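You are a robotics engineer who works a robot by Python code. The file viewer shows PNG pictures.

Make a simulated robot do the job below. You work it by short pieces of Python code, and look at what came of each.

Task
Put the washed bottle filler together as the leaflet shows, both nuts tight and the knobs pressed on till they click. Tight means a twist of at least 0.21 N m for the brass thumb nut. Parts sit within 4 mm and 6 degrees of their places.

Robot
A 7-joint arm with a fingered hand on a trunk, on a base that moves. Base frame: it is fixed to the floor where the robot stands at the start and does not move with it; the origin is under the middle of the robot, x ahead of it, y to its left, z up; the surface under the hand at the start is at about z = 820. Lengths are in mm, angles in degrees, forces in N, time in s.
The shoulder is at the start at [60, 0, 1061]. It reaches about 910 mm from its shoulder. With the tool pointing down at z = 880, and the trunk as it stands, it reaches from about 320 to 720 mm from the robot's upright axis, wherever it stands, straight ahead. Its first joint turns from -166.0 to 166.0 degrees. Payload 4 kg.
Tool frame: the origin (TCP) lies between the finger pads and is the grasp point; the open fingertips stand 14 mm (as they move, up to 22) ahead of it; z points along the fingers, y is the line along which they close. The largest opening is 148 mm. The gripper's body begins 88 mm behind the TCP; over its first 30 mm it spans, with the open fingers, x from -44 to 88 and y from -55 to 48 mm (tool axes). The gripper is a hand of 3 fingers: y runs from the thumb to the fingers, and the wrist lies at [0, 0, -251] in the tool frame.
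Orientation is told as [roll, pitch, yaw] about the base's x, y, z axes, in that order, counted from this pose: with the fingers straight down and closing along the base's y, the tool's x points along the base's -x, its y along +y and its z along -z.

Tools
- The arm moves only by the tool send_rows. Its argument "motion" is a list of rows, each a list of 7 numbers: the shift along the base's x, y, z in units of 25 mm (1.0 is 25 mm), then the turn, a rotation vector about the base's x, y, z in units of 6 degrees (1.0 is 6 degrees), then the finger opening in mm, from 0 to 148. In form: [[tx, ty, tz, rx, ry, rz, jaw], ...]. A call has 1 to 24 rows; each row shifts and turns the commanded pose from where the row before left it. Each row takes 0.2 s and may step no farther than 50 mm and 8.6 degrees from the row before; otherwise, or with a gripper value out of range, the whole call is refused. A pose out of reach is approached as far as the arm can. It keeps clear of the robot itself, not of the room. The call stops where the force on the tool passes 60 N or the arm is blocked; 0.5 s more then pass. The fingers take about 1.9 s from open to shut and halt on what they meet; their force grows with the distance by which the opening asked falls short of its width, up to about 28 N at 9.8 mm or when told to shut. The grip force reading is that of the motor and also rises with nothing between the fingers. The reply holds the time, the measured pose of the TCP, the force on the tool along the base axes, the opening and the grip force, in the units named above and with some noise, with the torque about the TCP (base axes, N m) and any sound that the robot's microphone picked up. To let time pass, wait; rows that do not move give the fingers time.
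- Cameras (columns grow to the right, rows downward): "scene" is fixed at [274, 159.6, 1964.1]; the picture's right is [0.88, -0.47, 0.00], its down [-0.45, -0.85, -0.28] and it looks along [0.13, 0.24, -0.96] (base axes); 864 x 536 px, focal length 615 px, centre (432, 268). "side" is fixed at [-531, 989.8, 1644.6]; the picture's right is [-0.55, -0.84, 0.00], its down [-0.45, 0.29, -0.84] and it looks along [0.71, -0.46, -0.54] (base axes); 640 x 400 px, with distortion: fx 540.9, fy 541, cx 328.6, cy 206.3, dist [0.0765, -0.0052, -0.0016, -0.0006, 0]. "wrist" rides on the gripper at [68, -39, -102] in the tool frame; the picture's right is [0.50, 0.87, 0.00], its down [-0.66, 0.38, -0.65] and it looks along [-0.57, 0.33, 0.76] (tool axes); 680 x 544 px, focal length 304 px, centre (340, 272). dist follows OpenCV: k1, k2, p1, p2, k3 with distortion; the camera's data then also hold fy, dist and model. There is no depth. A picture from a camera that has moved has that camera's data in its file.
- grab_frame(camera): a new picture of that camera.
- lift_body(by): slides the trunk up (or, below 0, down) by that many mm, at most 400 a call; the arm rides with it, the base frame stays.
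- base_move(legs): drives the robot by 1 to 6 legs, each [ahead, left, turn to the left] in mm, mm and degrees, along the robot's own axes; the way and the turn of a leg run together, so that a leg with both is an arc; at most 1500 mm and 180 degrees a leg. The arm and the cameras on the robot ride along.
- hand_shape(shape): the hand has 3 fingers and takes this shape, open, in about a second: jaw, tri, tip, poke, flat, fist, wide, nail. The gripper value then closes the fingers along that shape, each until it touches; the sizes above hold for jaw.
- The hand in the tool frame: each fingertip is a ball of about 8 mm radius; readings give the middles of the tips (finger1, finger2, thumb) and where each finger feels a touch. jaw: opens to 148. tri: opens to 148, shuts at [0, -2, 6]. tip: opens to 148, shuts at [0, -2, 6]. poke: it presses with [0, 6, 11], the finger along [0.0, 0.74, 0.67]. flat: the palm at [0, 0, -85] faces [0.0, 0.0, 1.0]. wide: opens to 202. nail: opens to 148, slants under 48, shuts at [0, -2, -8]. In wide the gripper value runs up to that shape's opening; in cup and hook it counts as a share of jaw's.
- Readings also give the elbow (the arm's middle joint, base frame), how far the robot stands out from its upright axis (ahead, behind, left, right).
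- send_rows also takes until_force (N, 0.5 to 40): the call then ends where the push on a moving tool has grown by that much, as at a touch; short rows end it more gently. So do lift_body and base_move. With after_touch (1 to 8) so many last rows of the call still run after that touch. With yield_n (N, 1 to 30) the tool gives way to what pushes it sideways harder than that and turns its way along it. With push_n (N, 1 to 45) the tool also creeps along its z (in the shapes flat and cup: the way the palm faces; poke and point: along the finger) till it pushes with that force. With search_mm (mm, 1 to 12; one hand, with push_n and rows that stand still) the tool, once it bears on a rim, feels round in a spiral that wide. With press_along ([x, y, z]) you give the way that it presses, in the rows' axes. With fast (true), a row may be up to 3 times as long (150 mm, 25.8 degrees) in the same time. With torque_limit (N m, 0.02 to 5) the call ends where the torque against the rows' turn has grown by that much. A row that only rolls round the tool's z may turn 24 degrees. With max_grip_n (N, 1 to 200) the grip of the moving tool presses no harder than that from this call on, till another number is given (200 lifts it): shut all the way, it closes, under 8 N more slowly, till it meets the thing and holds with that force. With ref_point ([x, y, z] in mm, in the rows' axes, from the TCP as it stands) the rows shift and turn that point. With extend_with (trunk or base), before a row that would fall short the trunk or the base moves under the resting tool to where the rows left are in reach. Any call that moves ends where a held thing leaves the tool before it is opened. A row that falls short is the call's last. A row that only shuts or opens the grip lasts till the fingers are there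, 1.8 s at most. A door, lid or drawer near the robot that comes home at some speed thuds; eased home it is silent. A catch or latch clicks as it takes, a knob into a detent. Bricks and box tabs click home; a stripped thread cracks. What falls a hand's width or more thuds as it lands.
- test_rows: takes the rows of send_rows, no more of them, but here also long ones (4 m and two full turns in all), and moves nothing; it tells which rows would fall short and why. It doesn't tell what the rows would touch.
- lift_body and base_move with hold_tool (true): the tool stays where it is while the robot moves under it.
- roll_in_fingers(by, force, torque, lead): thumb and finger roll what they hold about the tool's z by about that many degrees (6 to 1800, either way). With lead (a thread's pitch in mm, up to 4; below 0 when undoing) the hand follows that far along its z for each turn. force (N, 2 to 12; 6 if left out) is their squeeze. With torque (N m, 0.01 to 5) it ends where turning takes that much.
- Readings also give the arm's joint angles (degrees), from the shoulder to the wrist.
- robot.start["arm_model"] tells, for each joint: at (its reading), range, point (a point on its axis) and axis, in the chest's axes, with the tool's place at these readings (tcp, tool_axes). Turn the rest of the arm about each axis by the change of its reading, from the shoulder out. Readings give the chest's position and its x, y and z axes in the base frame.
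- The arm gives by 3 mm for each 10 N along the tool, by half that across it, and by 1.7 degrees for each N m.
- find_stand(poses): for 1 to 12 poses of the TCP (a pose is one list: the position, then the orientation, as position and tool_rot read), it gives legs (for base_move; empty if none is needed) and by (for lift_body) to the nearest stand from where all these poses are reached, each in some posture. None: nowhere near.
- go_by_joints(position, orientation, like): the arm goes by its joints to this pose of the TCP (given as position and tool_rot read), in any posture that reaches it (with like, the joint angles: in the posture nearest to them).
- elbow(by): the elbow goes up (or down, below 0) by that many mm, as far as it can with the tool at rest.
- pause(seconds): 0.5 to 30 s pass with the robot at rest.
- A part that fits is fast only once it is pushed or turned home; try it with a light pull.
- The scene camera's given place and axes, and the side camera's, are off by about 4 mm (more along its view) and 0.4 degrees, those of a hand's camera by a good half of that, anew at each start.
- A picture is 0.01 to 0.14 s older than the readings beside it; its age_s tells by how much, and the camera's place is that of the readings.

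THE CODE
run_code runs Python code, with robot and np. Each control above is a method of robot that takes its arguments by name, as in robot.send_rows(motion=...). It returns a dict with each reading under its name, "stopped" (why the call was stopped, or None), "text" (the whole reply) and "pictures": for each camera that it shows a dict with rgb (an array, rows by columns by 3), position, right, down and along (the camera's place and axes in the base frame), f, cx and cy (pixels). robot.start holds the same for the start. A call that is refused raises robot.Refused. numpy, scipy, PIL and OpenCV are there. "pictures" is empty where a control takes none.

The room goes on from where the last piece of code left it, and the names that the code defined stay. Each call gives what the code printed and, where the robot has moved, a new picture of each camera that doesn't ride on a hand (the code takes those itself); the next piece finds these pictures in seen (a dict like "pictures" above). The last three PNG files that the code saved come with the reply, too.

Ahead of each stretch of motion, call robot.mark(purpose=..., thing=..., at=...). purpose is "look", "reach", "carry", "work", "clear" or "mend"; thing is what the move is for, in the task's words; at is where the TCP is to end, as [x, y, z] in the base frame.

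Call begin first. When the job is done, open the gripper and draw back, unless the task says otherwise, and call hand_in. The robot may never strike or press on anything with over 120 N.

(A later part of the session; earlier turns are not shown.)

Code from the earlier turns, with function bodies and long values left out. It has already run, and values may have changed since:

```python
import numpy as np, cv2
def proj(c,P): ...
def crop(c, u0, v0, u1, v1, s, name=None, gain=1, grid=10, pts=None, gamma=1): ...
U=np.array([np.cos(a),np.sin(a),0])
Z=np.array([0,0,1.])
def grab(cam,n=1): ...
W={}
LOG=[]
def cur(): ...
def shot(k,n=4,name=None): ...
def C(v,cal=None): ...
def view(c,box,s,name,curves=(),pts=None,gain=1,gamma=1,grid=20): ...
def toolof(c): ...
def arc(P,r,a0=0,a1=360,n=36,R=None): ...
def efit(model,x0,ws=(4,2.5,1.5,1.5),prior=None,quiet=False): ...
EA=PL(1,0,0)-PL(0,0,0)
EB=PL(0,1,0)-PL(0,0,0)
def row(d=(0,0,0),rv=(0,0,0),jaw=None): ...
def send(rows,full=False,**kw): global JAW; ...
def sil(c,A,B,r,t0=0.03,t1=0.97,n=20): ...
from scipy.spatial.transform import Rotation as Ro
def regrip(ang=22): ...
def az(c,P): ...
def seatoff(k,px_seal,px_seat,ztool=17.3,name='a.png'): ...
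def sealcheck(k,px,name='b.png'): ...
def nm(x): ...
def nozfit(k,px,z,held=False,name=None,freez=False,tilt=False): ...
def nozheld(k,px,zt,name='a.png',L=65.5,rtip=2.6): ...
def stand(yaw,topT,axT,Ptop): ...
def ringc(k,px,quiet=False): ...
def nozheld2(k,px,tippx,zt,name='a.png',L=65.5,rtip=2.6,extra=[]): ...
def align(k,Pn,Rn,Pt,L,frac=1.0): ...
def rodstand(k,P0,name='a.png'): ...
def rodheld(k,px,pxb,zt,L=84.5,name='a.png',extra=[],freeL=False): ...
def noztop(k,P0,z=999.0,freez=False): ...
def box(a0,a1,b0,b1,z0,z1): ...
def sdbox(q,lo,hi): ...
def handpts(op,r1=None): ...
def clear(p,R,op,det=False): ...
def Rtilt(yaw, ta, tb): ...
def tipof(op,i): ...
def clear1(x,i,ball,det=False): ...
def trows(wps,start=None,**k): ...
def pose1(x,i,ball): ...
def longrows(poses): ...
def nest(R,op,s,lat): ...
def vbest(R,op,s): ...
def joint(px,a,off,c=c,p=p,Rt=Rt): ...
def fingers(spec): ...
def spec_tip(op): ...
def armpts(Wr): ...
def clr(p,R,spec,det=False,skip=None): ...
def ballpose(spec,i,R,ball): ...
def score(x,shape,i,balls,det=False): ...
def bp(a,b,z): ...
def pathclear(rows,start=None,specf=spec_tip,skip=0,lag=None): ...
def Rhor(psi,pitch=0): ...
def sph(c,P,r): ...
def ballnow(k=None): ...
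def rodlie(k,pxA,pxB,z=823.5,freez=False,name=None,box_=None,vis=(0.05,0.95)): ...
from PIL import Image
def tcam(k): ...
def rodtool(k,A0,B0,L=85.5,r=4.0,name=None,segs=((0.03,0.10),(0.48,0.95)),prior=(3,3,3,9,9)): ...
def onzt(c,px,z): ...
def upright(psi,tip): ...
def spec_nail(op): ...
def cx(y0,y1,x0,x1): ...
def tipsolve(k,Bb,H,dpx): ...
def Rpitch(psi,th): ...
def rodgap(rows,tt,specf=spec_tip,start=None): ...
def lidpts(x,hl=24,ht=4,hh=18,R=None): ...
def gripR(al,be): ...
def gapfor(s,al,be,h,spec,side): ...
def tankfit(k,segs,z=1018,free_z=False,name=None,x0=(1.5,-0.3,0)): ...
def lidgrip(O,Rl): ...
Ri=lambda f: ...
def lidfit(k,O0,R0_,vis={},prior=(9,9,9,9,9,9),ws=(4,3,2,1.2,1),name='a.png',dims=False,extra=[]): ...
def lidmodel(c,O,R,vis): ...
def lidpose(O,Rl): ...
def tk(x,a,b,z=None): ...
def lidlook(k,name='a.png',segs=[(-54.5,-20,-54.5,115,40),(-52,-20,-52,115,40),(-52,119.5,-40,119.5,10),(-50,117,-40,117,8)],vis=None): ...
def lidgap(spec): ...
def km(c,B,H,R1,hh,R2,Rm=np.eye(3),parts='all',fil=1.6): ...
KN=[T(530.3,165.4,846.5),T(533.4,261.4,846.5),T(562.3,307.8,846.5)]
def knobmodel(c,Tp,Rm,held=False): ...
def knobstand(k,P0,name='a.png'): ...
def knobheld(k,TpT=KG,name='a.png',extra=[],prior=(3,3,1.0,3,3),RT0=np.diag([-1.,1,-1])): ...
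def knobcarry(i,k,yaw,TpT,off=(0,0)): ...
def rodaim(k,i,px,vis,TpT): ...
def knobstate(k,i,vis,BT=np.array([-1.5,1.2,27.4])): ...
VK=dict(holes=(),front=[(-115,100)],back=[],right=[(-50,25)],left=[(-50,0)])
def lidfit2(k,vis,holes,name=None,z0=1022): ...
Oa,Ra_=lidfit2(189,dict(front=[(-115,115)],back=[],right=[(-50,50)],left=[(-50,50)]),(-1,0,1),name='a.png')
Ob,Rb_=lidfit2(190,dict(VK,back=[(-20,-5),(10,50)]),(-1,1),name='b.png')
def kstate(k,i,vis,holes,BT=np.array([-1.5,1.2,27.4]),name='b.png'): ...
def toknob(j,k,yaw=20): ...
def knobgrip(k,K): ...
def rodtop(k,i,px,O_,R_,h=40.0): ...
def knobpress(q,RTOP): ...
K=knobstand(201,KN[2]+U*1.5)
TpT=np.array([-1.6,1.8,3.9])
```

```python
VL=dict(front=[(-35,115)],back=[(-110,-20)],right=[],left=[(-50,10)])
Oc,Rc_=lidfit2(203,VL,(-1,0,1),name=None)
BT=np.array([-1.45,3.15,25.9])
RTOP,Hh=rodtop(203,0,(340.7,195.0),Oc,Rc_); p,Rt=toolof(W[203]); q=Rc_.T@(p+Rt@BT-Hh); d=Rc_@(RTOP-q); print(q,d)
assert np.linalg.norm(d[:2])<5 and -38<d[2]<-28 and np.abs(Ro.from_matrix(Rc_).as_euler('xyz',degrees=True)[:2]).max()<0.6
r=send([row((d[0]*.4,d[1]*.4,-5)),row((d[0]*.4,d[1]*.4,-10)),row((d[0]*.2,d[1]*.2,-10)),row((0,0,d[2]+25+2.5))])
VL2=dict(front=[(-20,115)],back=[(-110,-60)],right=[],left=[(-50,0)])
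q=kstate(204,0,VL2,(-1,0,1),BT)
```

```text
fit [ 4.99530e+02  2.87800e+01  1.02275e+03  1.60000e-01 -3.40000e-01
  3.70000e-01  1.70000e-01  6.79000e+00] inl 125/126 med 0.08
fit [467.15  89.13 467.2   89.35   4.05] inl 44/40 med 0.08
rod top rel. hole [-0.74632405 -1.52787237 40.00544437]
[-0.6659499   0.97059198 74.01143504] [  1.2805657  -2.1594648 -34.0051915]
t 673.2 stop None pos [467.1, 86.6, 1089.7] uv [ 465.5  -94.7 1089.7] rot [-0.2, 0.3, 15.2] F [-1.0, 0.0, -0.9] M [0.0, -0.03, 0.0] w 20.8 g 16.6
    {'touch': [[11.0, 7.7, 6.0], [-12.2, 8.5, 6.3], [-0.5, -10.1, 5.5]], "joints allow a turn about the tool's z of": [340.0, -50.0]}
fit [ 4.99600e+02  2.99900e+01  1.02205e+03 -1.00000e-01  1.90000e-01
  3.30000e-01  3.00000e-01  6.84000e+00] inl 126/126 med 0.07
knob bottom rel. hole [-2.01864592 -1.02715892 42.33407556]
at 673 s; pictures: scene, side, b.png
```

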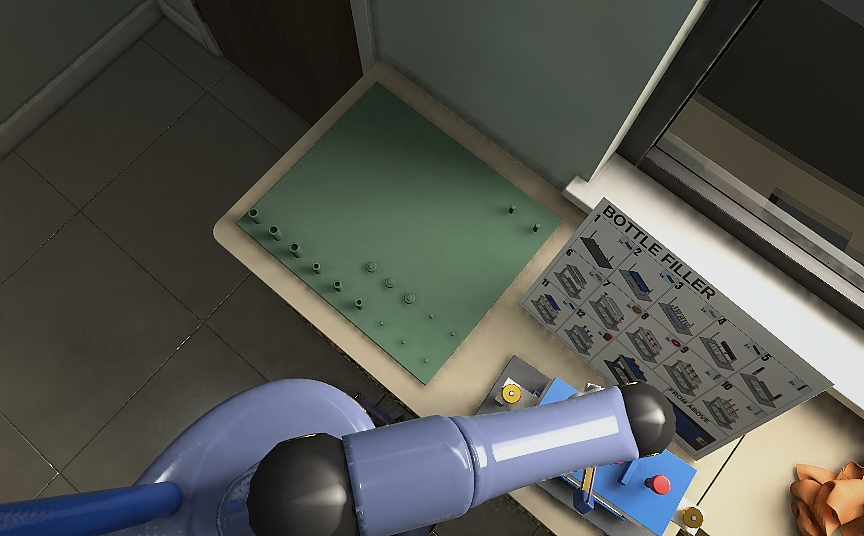

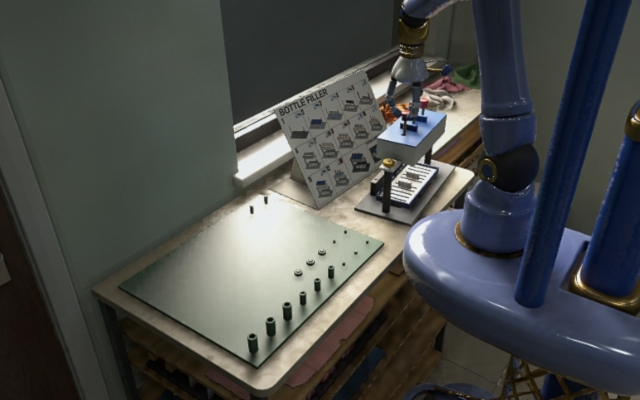

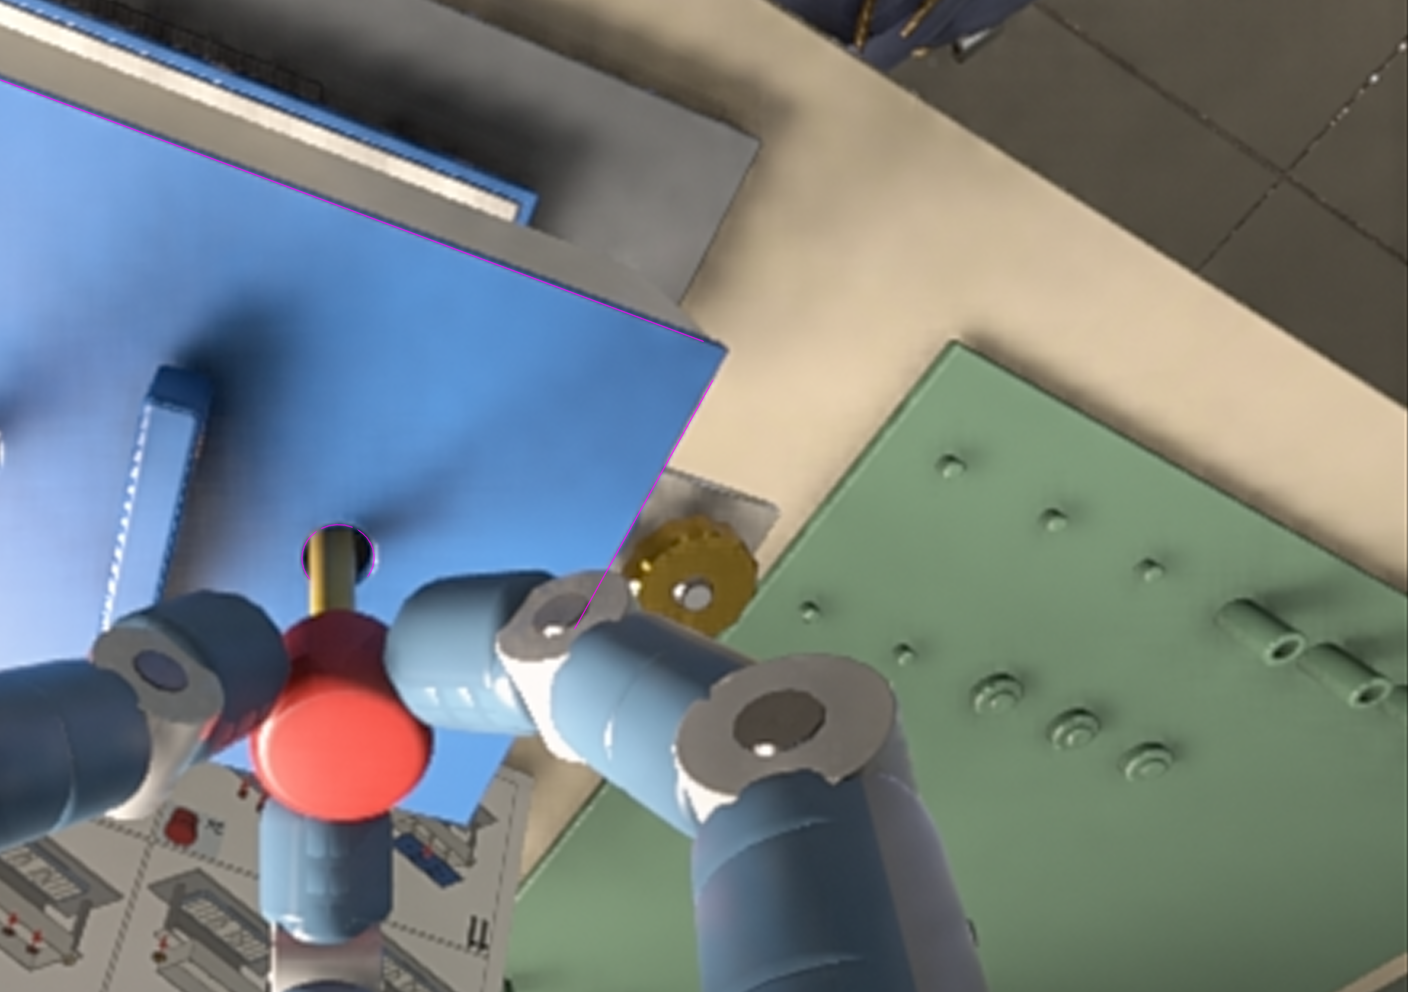

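```python
r=knobpress(q+np.array([0,0.3,0]),RTOP)
q=kstate(205,0,VL2,(-1,0),BT); crop(C(205),295,165,385,290,7,'a.png',gamma=0.7);
```

```text
t 674.8 stop stopped in row 5: the force on the tool changed by as much as was asked; the commanded pose now lies on the row's line, as far along as the tool got pos [468.7, 85.6, 1086.8] uv [ 466.6  -96.2 1086.8] rot [-0.2, 0.3, 15.2] F [0.6, 0.2, 3.5] M [-0.02, 0.03, 0.01] w 21.0 g 17.7
    {'touch': [[10.8, 8.1, 6.4], [-10.9, 8.5, 6.1], [0.2, -10.2, 6.5]], "joints allow a turn about the tool's z of": [340.0, -50.0], 'stopped in row 5': "the force on the tool changed by as much as was asked; the commanded pose now lies on the row's line, as far along as the tool got"}
heard None [[16.1, 8.8, 4.9], [-17.6, 10.7, 5.2], [0.0, -15.0, 5.4]]
fit [ 4.9950e+02  2.8140e+01  1.0213e+03 -4.0000e-02 -3.0000e-02  4.0000e-01
  2.7000e-01  6.8700e+00] inl 101/101 med 0.06
knob bottom rel. hole [-2.35782178e-02 -2.47216673e+00  3.88723501e+01]
at 675 s; pictures: scene, side, b.png, a.png
```

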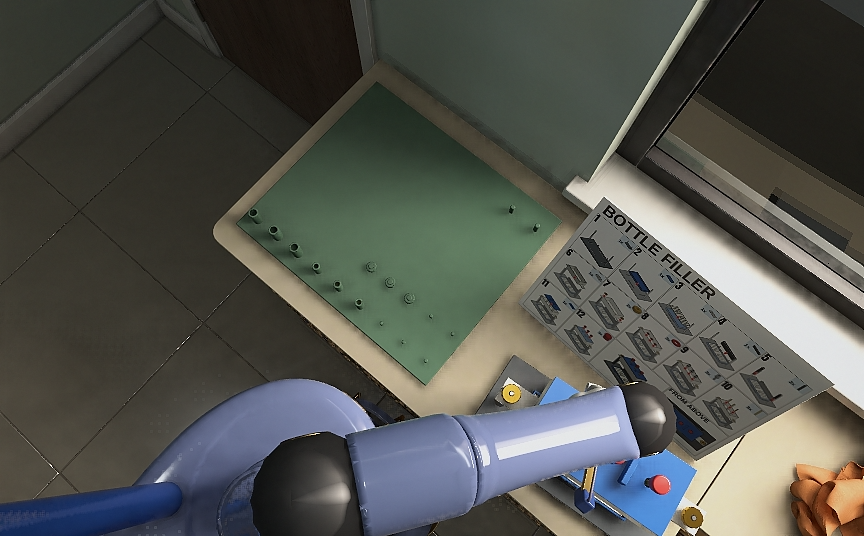

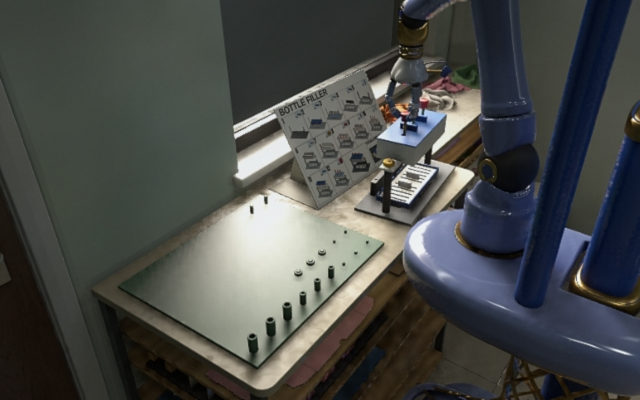

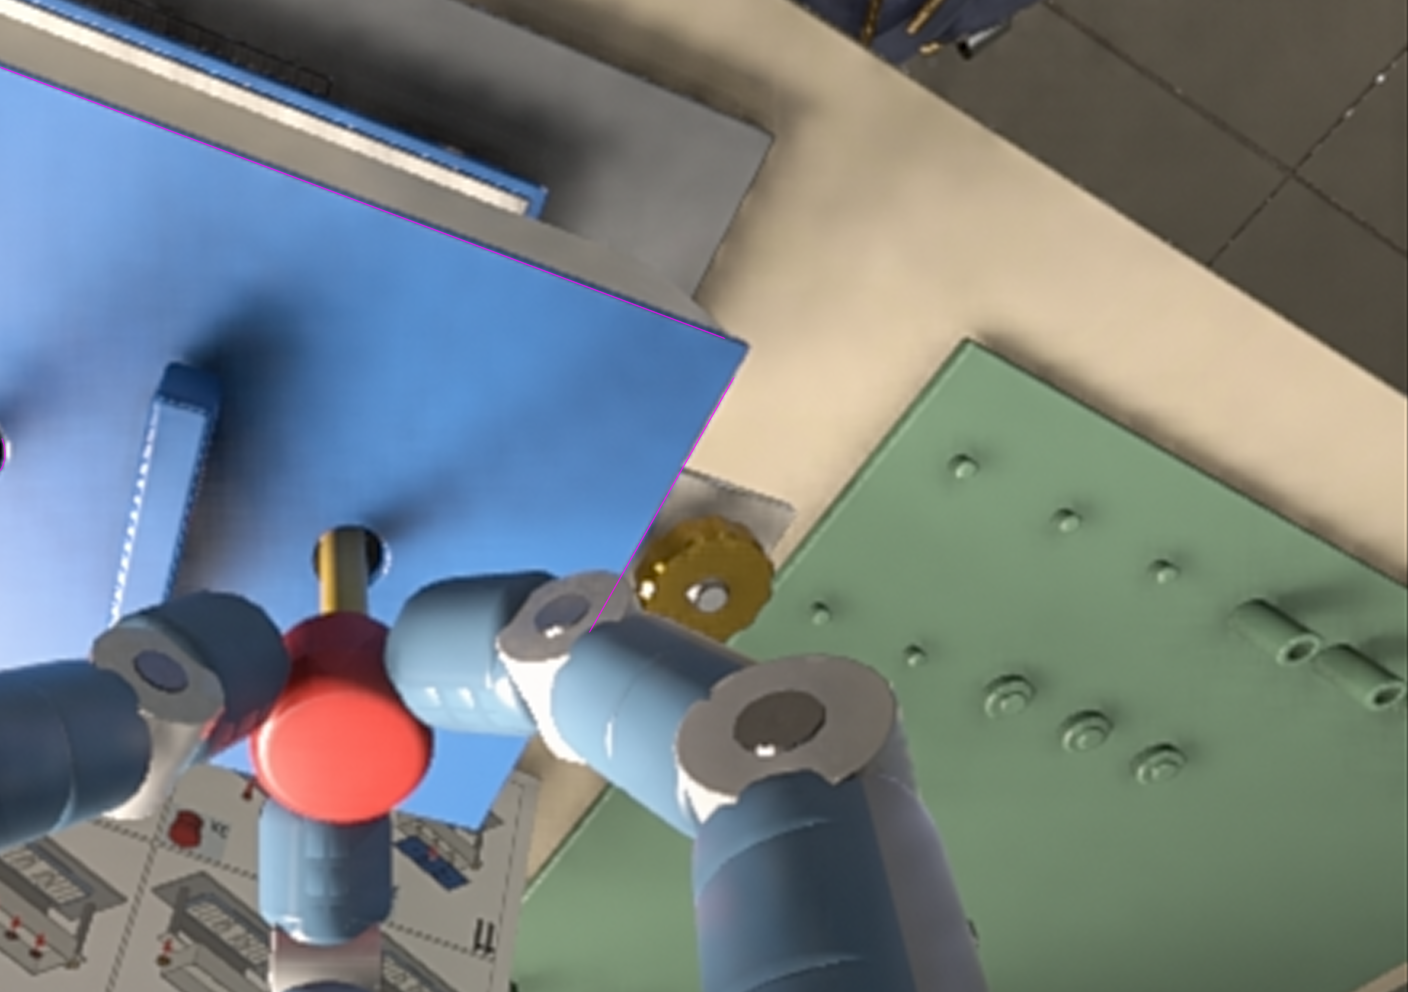

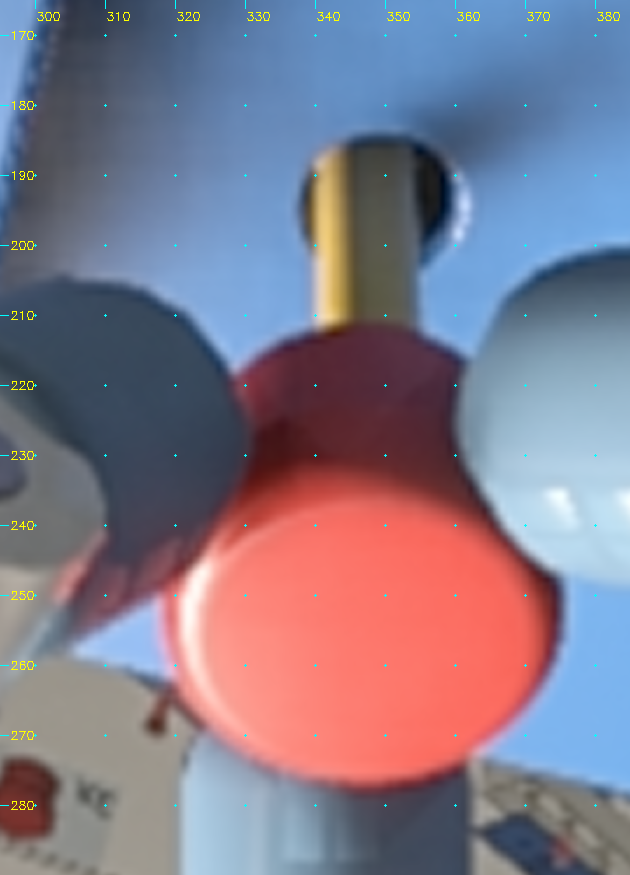

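```python
def lidcam(k,O_,R_):
    c=dict(C(k)); c['position']=R_.T@(c['position']-O_)
    for q_ in ('right','down','along'): c[q_]=R_.T@c[q_]
    return c
cams={189:lidcam(189,Oa,Ra_),190:lidcam(190,Ob,Rb_),203:lidcam(203,Oc,Rc_)}
O1,R1_=lidfit2(192,dict(VK,back=[(-20,-5),(10,50)],right=[(-50,15)],left=[(-50,-15)]),(1,)); cams[192]=lidcam(192,O1,R1_)
def m(x):
    A=np.array([x[0],70+x[1],x[2]]); B=np.array([x[3],70+x[4],0]); out=[]
    for k,c in cams.items():
        a0=az(c,A); out+=[(c,arc(A-Z*1.4,4,a0+105,a0+255,14))]+sil(c,B,A,4,0.3,0.92,12)
    return out
x=efit(m,[-0.75,-1.5,40,-0.4,-0.8],ws=(2,1.5,1,1),prior=[3,3,3,3,3]); mm=m(x)
ims=[]
for j,(k,c) in enumerate(cams.items()):
    q_=proj(c,[[0,70,24]])[0].round().astype(int); ims.append(view(c,(q_[0]-32,q_[1]-36,q_[0]+32,q_[1]+36),6,None,[e[1][0] for e in mm[3*j:3*j+3]],grid=0,gamma=0.8))
Image.fromarray(np.hstack(ims)).save('a.png')
for k in (202,203,204,205): knobheld(k,np.array([-1.6,2.5,3.9]),prior=(3,3,3,2,2),name=None)
for k in (188,189,191): knobheld(k,np.array([-1.3,0.4,5.4]),prior=(3,3,3,2,2),name=None)
```

```text
fit [ 4.98220e+02  2.78500e+01  1.02311e+03 -1.00000e-01  9.00000e-02
  3.20000e-01 -3.00000e-02  6.76000e+00] inl 101/106 med 0.09
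fit [-0.98 -1.6  40.44 -0.88 -1.37] inl 145/152 med 0.12
fit [4.0569e+02 4.9927e+02 8.4633e+02 1.4300e+00 7.6000e-01] inl 47/58 med 0.07
top(tool) [-1.77333516  2.46579691  3.99294467] axis(tool) [0.00394233 0.0279766  0.9996008 ] axis [ 0.00907485 -0.03142873  0.9994648 ]
fit [4.66960e+02 9.17900e+01 1.11771e+03 4.80000e-01 9.40000e-01] inl 52/58 med 0.10
top(tool) [-2.54129113  3.26106767  4.91949547] axis(tool) [0.01360833 0.01244478 0.99982996] axis [ 0.01962936 -0.00358447  0.9998009 ]
fit [4.67210e+02 9.11500e+01 1.08529e+03 2.00000e-01 4.50000e-01] inl 51/58 med 0.11
top(tool) [-2.37876015  3.52623955  4.98789577] axis(tool) [0.0065701  0.00547263 0.99996344] axis [0.01412702 0.00255943 0.99989693]
fit [4.69150e+02 8.88800e+01 1.08128e+03 7.50000e-01 2.10000e-01] inl 52/58 med 0.11
top(tool) [-2.29116356  3.55965992  4.72968063] axis(tool) [1.06634705e-04 1.35163822e-02 9.99908644e-01] axis [ 0.00648011 -0.00572724  0.9999626 ]
fit [4.3200e+02 3.5219e+02 8.4521e+02 1.7100e+00 4.0000e-02] inl 59/58 med 0.15
top(tool) [-1.28293003  0.51576285  5.67570819] axis(tool) [-0.00964314  0.02831802  0.99955245] axis [-0.00200551 -0.02409409  0.99970768]
fit [ 5.33170e+02 -3.29900e+01  1.11794e+03  5.90000e-01 -3.00000e-02] inl 42/58 med 0.12
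top(tool) [-2.25219786  1.40576882  6.78644575] axis(tool) [-0.00314673  0.00974402  0.99994757] axis [ 0.00201251 -0.01673558  0.99985793]
fit [ 5.33170e+02 -3.25800e+01  1.08265e+03  1.16000e+00  2.40000e-01] inl 43/58 med 0.11
top(tool) [-2.40205551  1.16083614  7.06629213] axis(tool) [-0.00117075  0.02059967  0.99978712] axis [ 0.00672142 -0.02483746  0.99966891]
at 675 s; pictures: a.png
```

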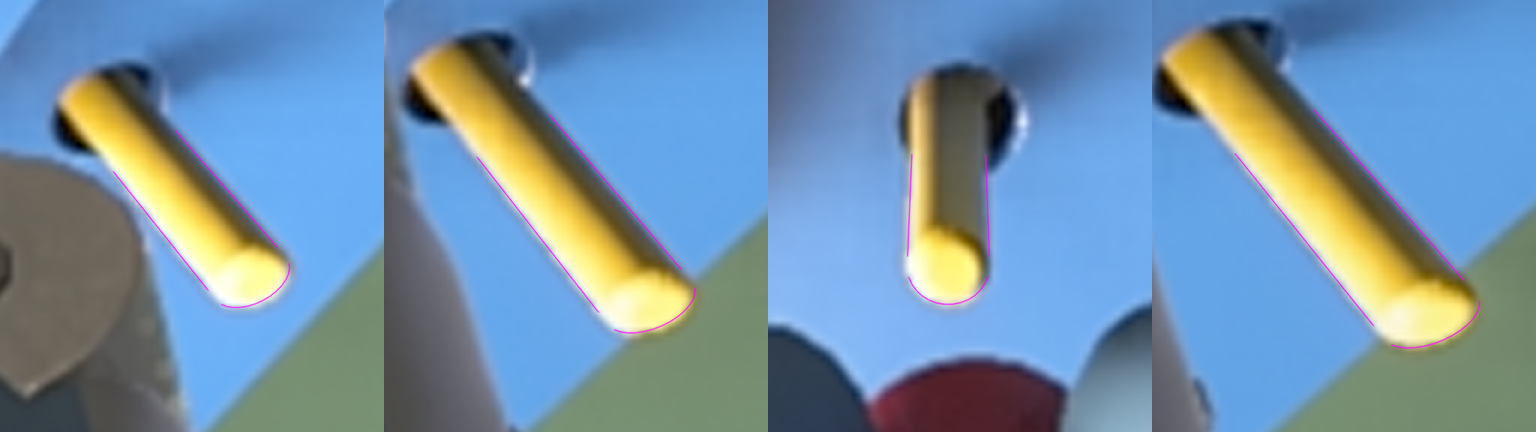

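```python
BT=np.array([-1.45,3.45,25.3]); RTOP=np.array([-0.9,-1.3,40.44])
robot.mark(purpose='work',thing='knob',at=[float(x) for x in cur()[0]-Z*12.5])
r=send([row((0,0,2.2)),row(EA*-0.95+EB*0.9)])
q=kstate(206,0,VL2,(-1,0,1),BT,name=None); print('error',q-RTOP)
Pk,Rk_=knobheld(206,np.array([-1.6,2.5,3.9]),prior=(3,3,3,2,2))
```

```text
t 675.4 stop None pos [467.3, 85.9, 1088.3] uv [ 465.5  -95.4 1088.3] rot [-0.3, 0.3, 15.2] F [-0.2, 0.1, 0.1] M [0.01, 0.01, -0.05] w 21.0 g 17.5
    {'touch': [[11.1, 7.6, 6.2], [-11.4, 8.3, 5.4], [-0.8, -10.2, 5.8]], "joints allow a turn about the tool's z of": [340.0, -50.0]}
fit [ 5.0011e+02  2.7800e+01  1.0217e+03 -7.0000e-02  8.0000e-02  3.8000e-01
  3.0000e-01  6.8500e+00] inl 125/126 med 0.09
knob bottom rel. hole [-1.48055559 -1.83236357 40.84337567]
error [-0.58055559 -0.53236357  0.40337567]
fit [4.68660e+02 8.82500e+01 1.08263e+03 6.40000e-01 5.90000e-01] inl 49/58 med 0.09
top(tool) [-2.5990405   3.58759554  5.17466901] axis(tool) [0.00705978 0.01351916 0.99988369] axis [ 0.01481569 -0.00539412  0.99987569]
at 676 s; pictures: scene, side, a.png
```

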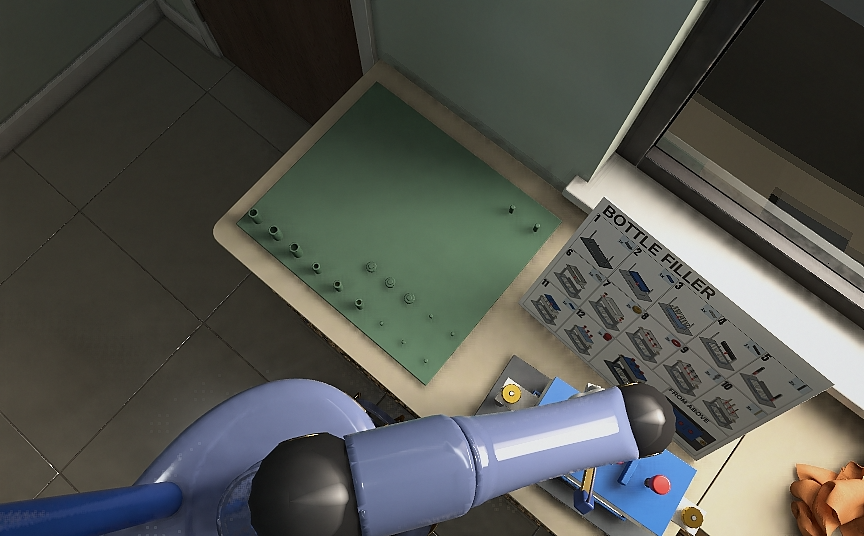

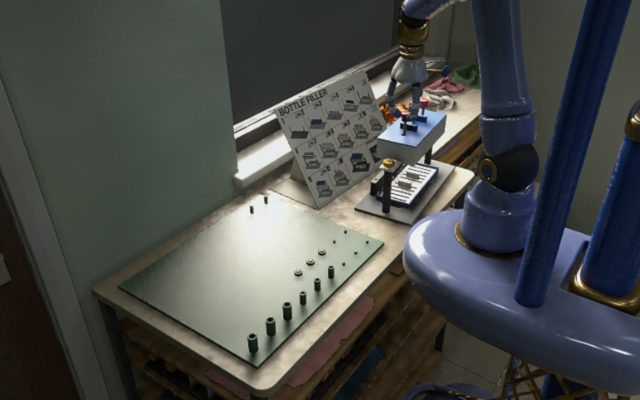

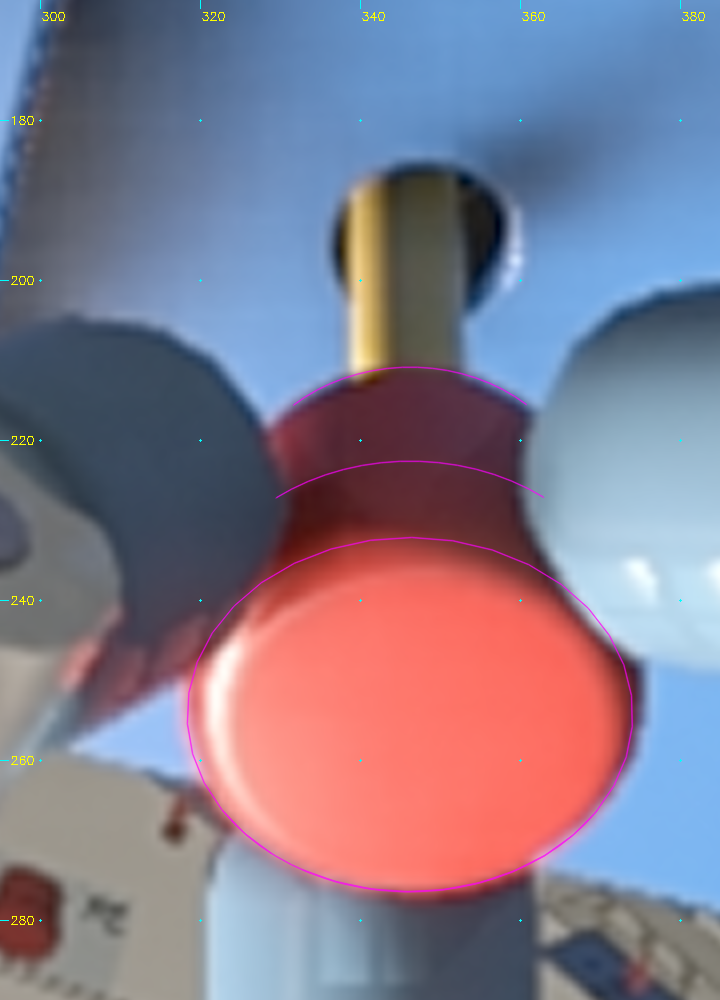

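```python
cen=EA*0.5+EB*0.8
rows=[row(EA*0.3+EB*0.25+[0,0,-1.0])]+[row((0,0,-1.5))]*2+[row((0,0,-2.5)),row(cen*0.5+[0,0,-3]),row(cen*0.5+[0,0,-3])]+[row((0,0,-2))]*5
r=send(rows,until_force=9); print('heard',r.get('heard'),r['fingertips'])
q=kstate(207,0,VL2,(-1,0),BT,name=None); crop(C(207),295,165,385,290,7,'a.png',gamma=0.7);
```

```text
t 678.1 stop stopped in row 10: the force on the tool changed by as much as was asked; the commanded pose now lies on the row's line, as far along as the tool got pos [468.9, 86.6, 1074.5] uv [ 467.2  -95.4 1074.5] rot [-0.2, 0.3, 15.2] F [-0.2, -0.7, 3.4] M [0.04, -0.02, -0.01] w 20.8 g 16.6
    {'touch': [[11.4, 7.8, 6.5], [-11.6, 8.9, 6.0], [0.2, -10.3, 5.7]], "joints allow a turn about the tool's z of": [340.0, -50.0], 'stopped in row 10': "the force on the tool changed by as much as was asked; the commanded pose now lies on the row's line, as far along as the tool got"}
heard None [[15.9, 9.7, 5.1], [-17.6, 10.7, 5.2], [0.0, -15.0, 5.4]]
fit [4.98460e+02 2.83400e+01 1.02199e+03 7.00000e-02 2.00000e-02 3.80000e-01
 2.80000e-01 6.89000e+00] inl 101/101 med 0.06
knob bottom rel. hole [ 0.89491165 -0.79890486 27.68363176]
at 678 s; pictures: scene, side, a.png
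```

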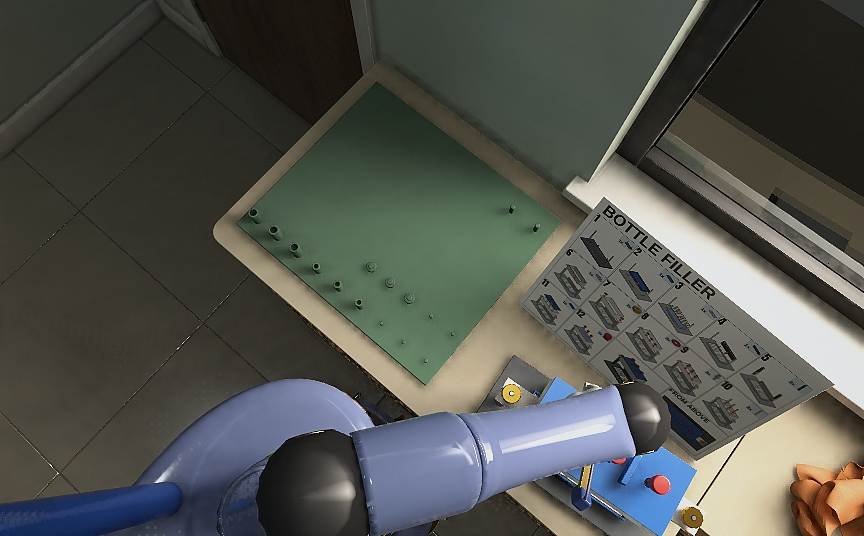

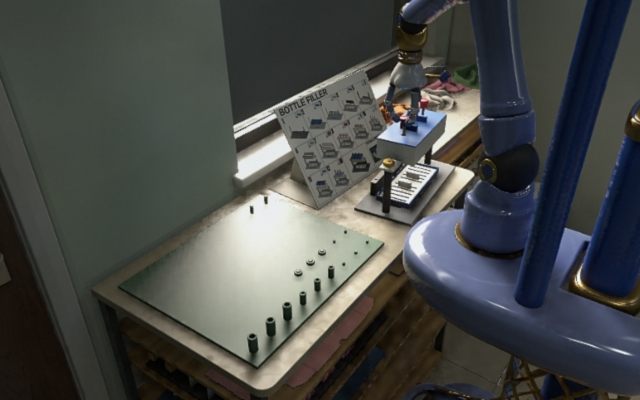

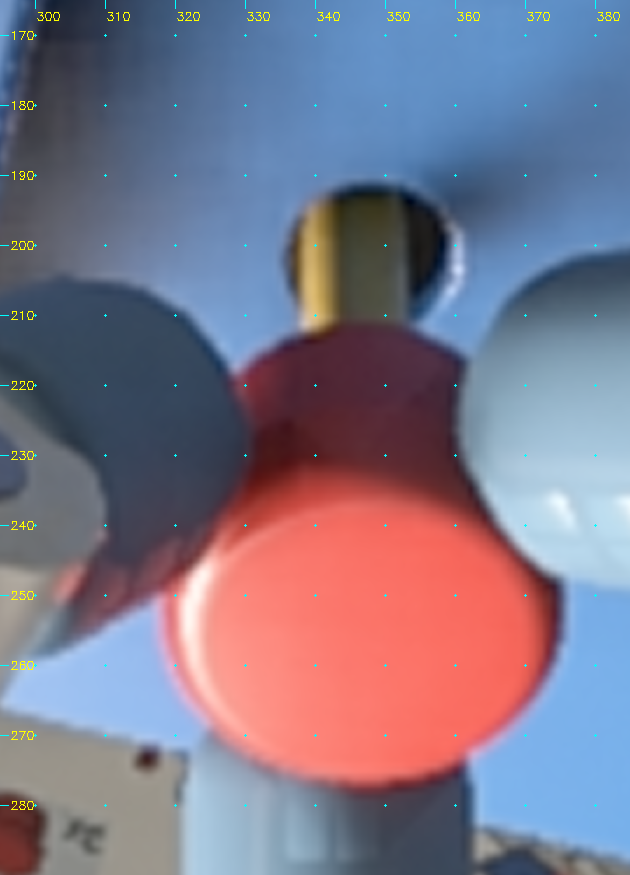

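```python
r=send([row((0,0,-1.5))]*8,until_force=15); print('heard',r.get('heard'),r['fingertips'])
q=kstate(208,0,VL2,(-1,0),BT,name=None); crop(C(208),295,165,385,290,7,'a.png',gamma=0.7);
```

```text
t 679.9 stop stopped in row 7: the force on the tool changed by as much as was asked; the commanded pose now lies on the row's line, as far along as the tool got pos [468.7, 86.1, 1074.1] uv [ 466.8  -95.7 1074.1] rot [-0.3, -0.1, 15.2] F [-0.3, 0.9, 5.2] M [0.02, -0.02, 0.03] w 21.6 g 17.8
    {'touch': [[11.1, 8.5, 5.9], [-12.9, 7.9, 5.4], [0.2, -9.5, 6.4]], "joints allow a turn about the tool's z of": [340.0, -50.0], 'stopped in row 7': "the force on the tool changed by as much as was asked; the commanded pose now lies on the row's line, as far along as the tool got"}
heard None [[16.3, 8.6, 5.1], [-16.3, 9.0, 4.7], [0.0, -15.0, 5.4]]
fit [ 4.99000e+02  3.00300e+01  1.02232e+03  0.00000e+00 -9.00000e-02
  4.50000e-01  2.90000e-01  6.89000e+00] inl 100/101 med 0.06
knob bottom rel. hole [ 0.28224435 -1.12249561 27.40116057]
at 680 s; pictures: scene, side, a.png
```

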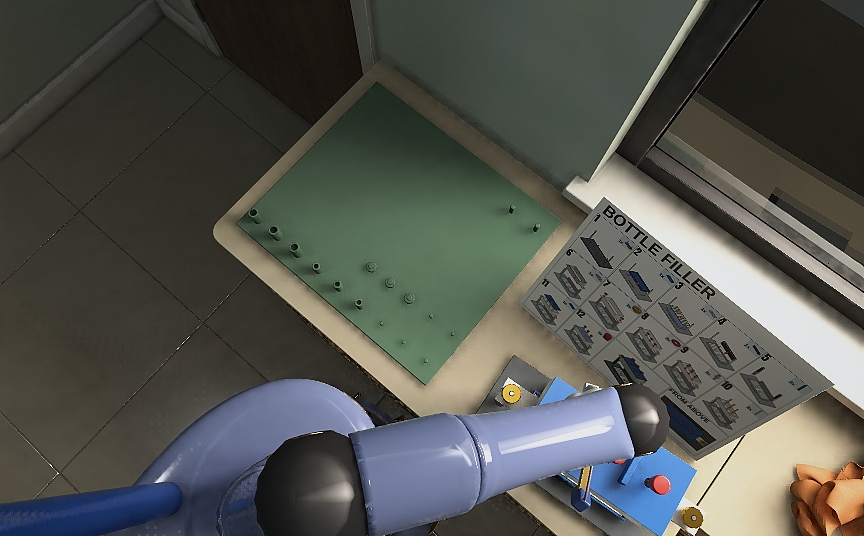

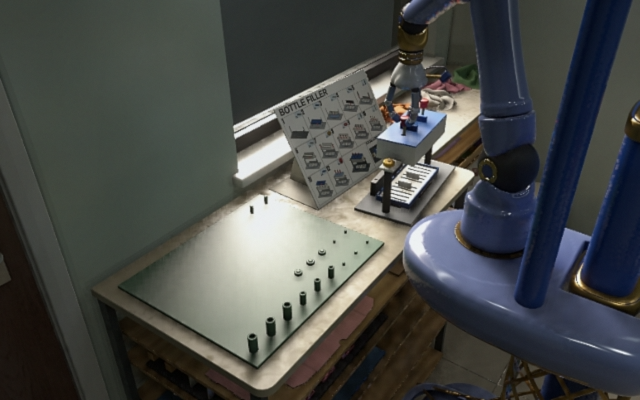

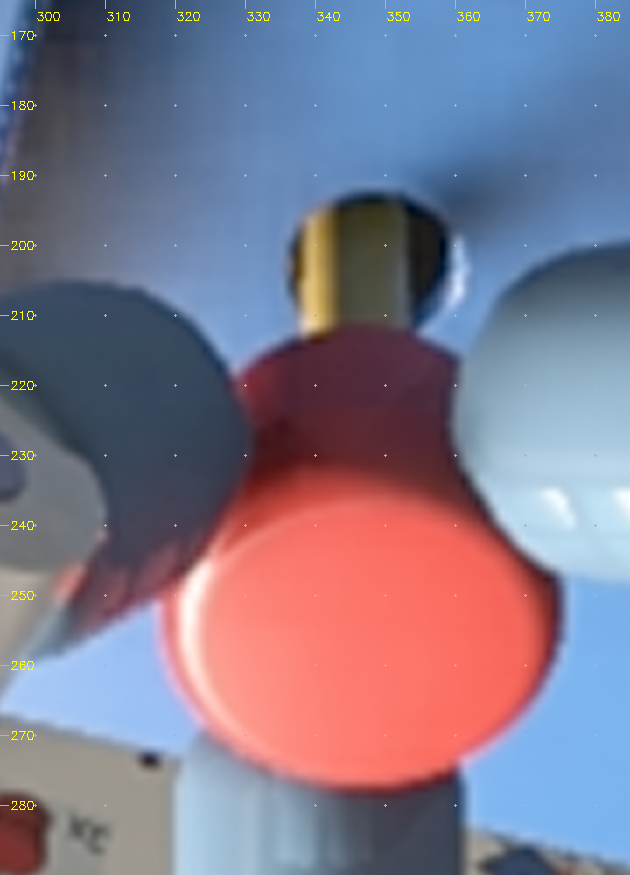

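```python
print(LOG[-1][-420:]); print(LOG[-2][-300:])
z1=cur()[0][2]
r=send([row((0,0,2)),row((0,0,3)),row((0,0,4)),row((0,0,4)),row((0,0,4)),row((0,0,2.5))],until_force=9); print('heard',r.get('heard'),cur()[0][2]-z1)
q=kstate(209,0,VL2,(-1,0),BT,name=None)
SD1=grab('side',6)
Image.fromarray(np.hstack([crop(C(k),305,165,385,290,7,None,gamma=0.7) for k in (208,209)])).save('a.png')
crop(C(SD1),385,85,435,145,16,'b.png',gamma=0.6,grid=10);
```

```text
z of: [340.0, -50.0]
trunk travel left (down, up): [-581.0, 9.0]
robot x, y, heading: [1.7, 164.7, 21.7]
stands out: [467.0, 334.0, 341.0, 327.0]
chest position: [-1.1, 163.8, 1145.8]
chest axes: [[0.9281, 0.3723, 0.0001], [-0.3723, 0.9281, -0.0001], [-0.0001, 0.0, 1.0]]
stopped in row 7: the force on the tool changed by as much as was asked; the commanded pose now lies on the row's line, as far along as the tool got
.0, 334.0, 341.0, 327.0]
chest position: [-1.1, 163.7, 1145.8]
chest axes: [[0.9281, 0.3723, 0.0001], [-0.3723, 0.9281, -0.0001], [-0.0001, 0.0, 1.0]]
stopped in row 10: the force on the tool changed by as much as was asked; the commanded pose now lies on the row's line, as far along as the tool got
t 681.5 stop None pos [469.1, 85.9, 1093.0] uv [ 467.1  -96.1 1093. ] rot [-0.3, -0.1, 15.2] F [0.6, -0.3, -0.5] M [-0.02, 0.0, 0.0] w 21.6 g 19.0
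    {'touch': [[11.7, 8.6, 6.1], [-12.5, 7.5, 5.7], [0.3, -9.5, 5.6]], "joints allow a turn about the tool's z of": [340.0, -50.0]}
heard None 18.90000000000009
fit [ 4.98640e+02  2.93300e+01  1.02197e+03  1.80000e-01 -4.00000e-02
  4.50000e-01  2.70000e-01  6.84000e+00] inl 102/101 med 0.08
knob bottom rel. hole [ 3.65694123e-03 -1.02467795e+00  4.43282544e+01]
at 682 s; pictures: scene, side, a.png, b.png
```

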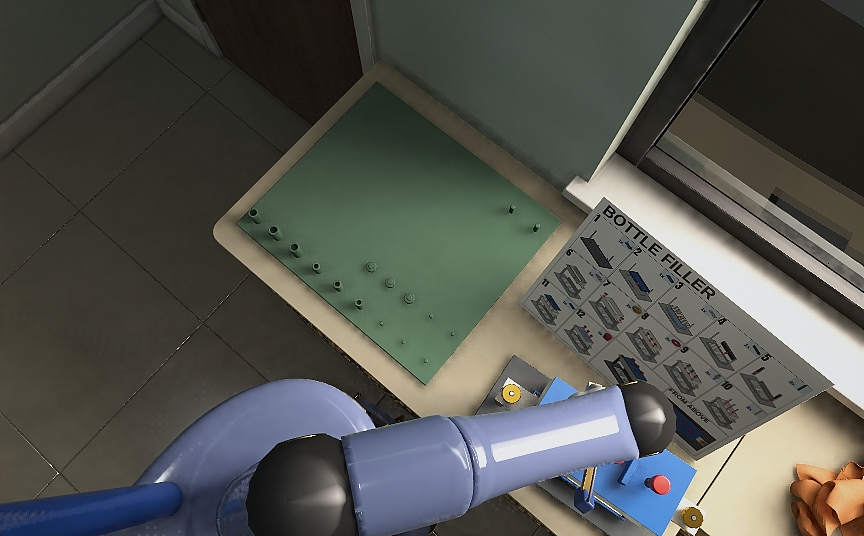

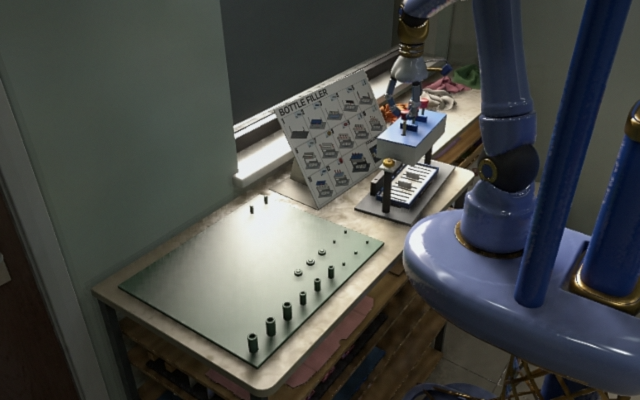

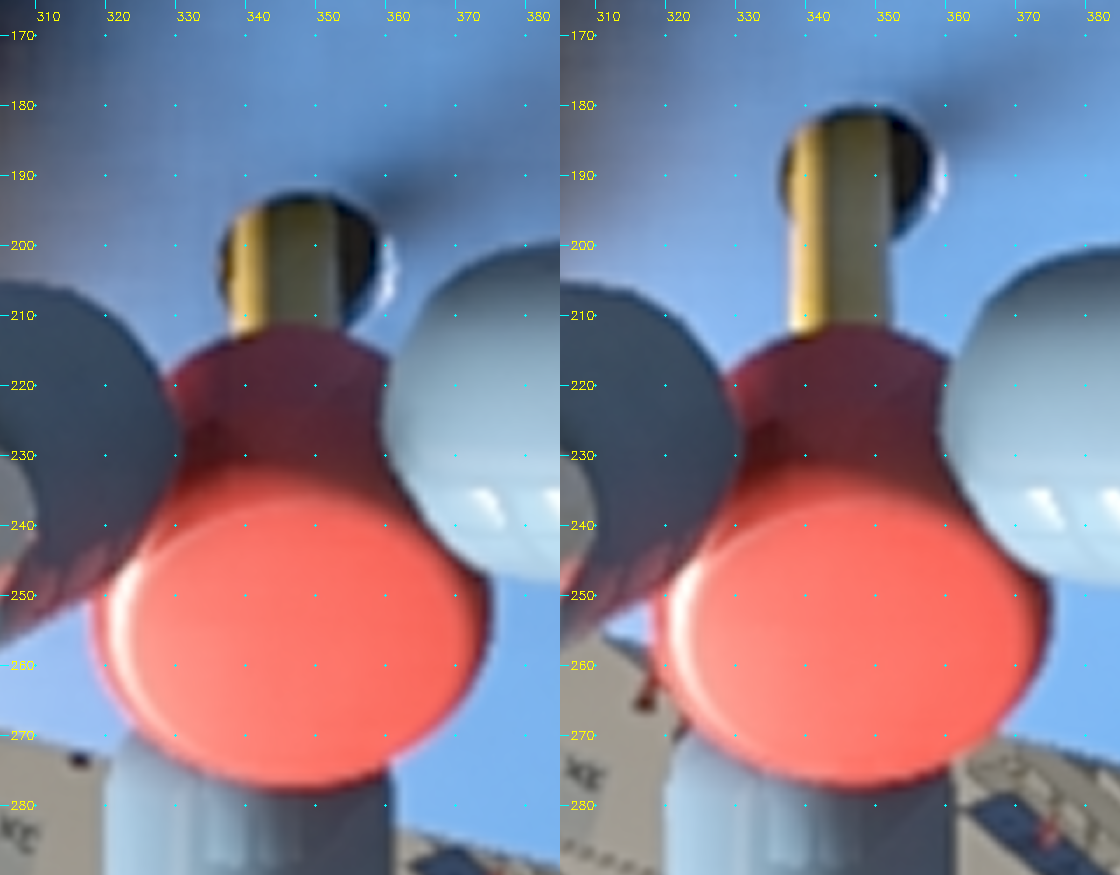

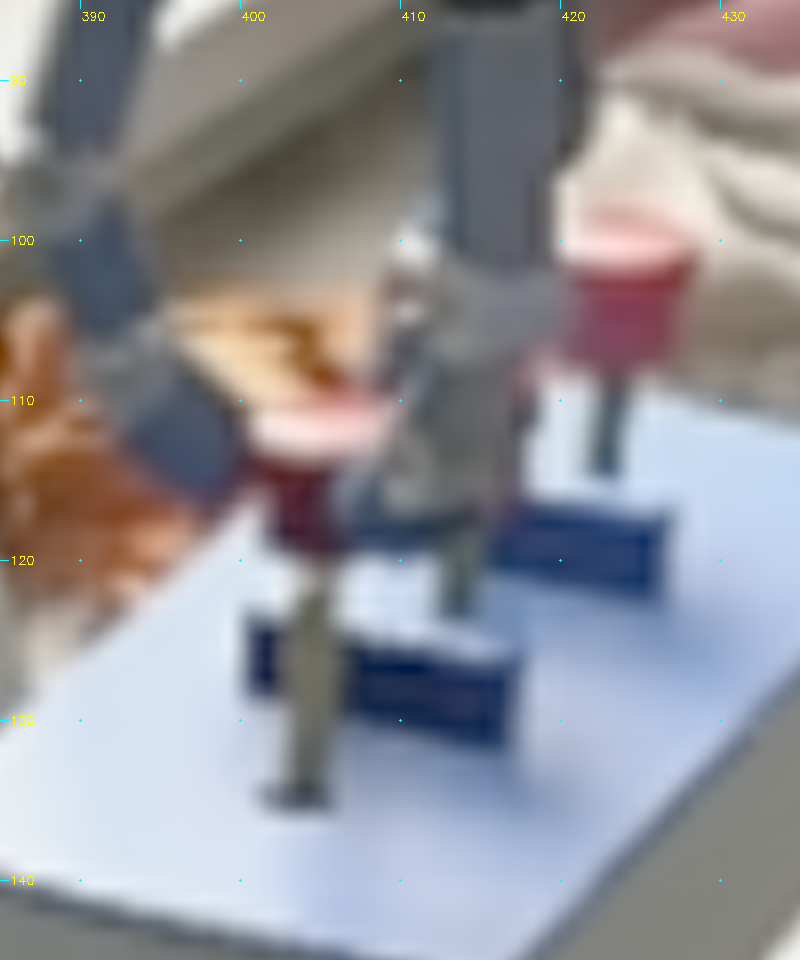

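```python
cs=C(SD1); f=cs['f32']; yel=(f[...,0]+f[...,1])/2-f[...,2]
O_,R_=lidfit2(209,VL2,(-1,0,1)); Hh=O_+R_@np.array([0,70,0])
for y in range(122,135):
    pr=yel[y,400:409]; w=np.clip(pr-np.linspace(pr[0],pr[-1],9),0,None); print(y,round(float((w*(np.arange(400,409)+.5)).sum()/w.sum()),2),end='; ')
print(); print(proj(cs,[Hh,Hh+Z*40,Hh+Z*40+EA,Hh+Z*40+EB]))
print(proj(cs,[Hh+EA*-0.88+EB*-1.37+Z*3,Hh+EA*-0.98+EB*-1.6+Z*36]))
c=C(209)
def m(x):
    A=Hh+R_@np.array([x[0],x[1],40.4]); B=Hh+R_@np.array([x[2],x[3],0]); return sil(c,B,A,4,0.0,0.62,14)
x=efit(m,[-0.6,-1.5,-0.6,-1.3],ws=(2,1.5,1),prior=[1,1,1,1]); print(x)
```

```text
fit [ 4.98650e+02  2.93200e+01  1.02192e+03  1.40000e-01 -0.00000e+00
  4.50000e-01  2.90000e-01  6.85000e+00] inl 126/126 med 0.08
122 404.64; 123 404.68; 124 404.73; 125 404.69; 126 404.59; 127 404.53; 128 404.48; 129 404.39; 130 404.27; 131 404.22; 132 404.2; 133 404.17; 134 404.09; 
[[403.01769072 135.0340628 ]
 [404.14934601 121.18454413]
 [403.79855259 121.11044269]
 [404.00072578 121.31952965]]
[[403.60626677 133.88738669]
 [404.61468467 122.44576092]]
fit [-0.62 -1.98 -2.75 -2.24] inl 31/28 med 0.09
[-0.61877877 -1.98324548 -2.75433899 -2.24337416]
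at 682 s; pictures: none, as the robot has not moved
```

```python
robot.mark(purpose='work',thing='knob',at=[float(x) for x in cur()[0]-Z*19])
cen=EB*0.5-EA*0.3
rows=[row(EA*-0.15+EB*-0.3+[0,0,-2.5])]+[row((0,0,-2))]*2+[row((0,0,-3)),row(cen*0.5+[0,0,-3]),row(cen*0.5+[0,0,-3])]+[row((0,0,-2))]*7
r=send(rows,until_force=12); print('heard',r.get('heard'),r['fingertips'])
g=robot.grab_frame(camera='wrist'); print({k:v for k,v in g.items() if k!='pictures'})
q=kstate(210,0,VL2,(-1,0),BT,name=None); crop(C(210),295,165,385,290,7,'a.png',gamma=0.7);
```

```text
t 684.3 stop stopped in row 11: the force on the tool changed by as much as was asked; the commanded pose now lies on the row's line, as far along as the tool got pos [467.3, 87.3, 1074.6] uv [ 466.   -94.1 1074.6] rot [-0.3, -0.1, 15.2] F [0.2, -0.4, 3.9] M [0.03, 0.01, 0.01] w 22.1 g 19.8
    {'touch': [[11.0, 7.7, 6.6], [-12.2, 7.8, 6.2], [0.3, -8.9, 6.1]], "joints allow a turn about the tool's z of": [340.0, -50.0], 'stopped in row 11': "the force on the tool changed by as much as was asked; the commanded pose now lies on the row's line, as far along as the tool got"}
heard None [[14.5, 9.7, 4.9], [-17.4, 10.7, 5.4], [-0.1, -14.0, 5.0]]
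{'stopped': None, 'text': 'taken', 'taken': ''}
fit [ 4.99500e+02  2.84900e+01  1.02288e+03 -4.00000e-02 -2.00000e-02
  3.90000e-01  2.90000e-01  6.90000e+00] inl 100/101 med 0.07
knob bottom rel. hole [-0.546247   -0.89125996 27.38874868]
at 684 s; pictures: scene, side, a.png
```

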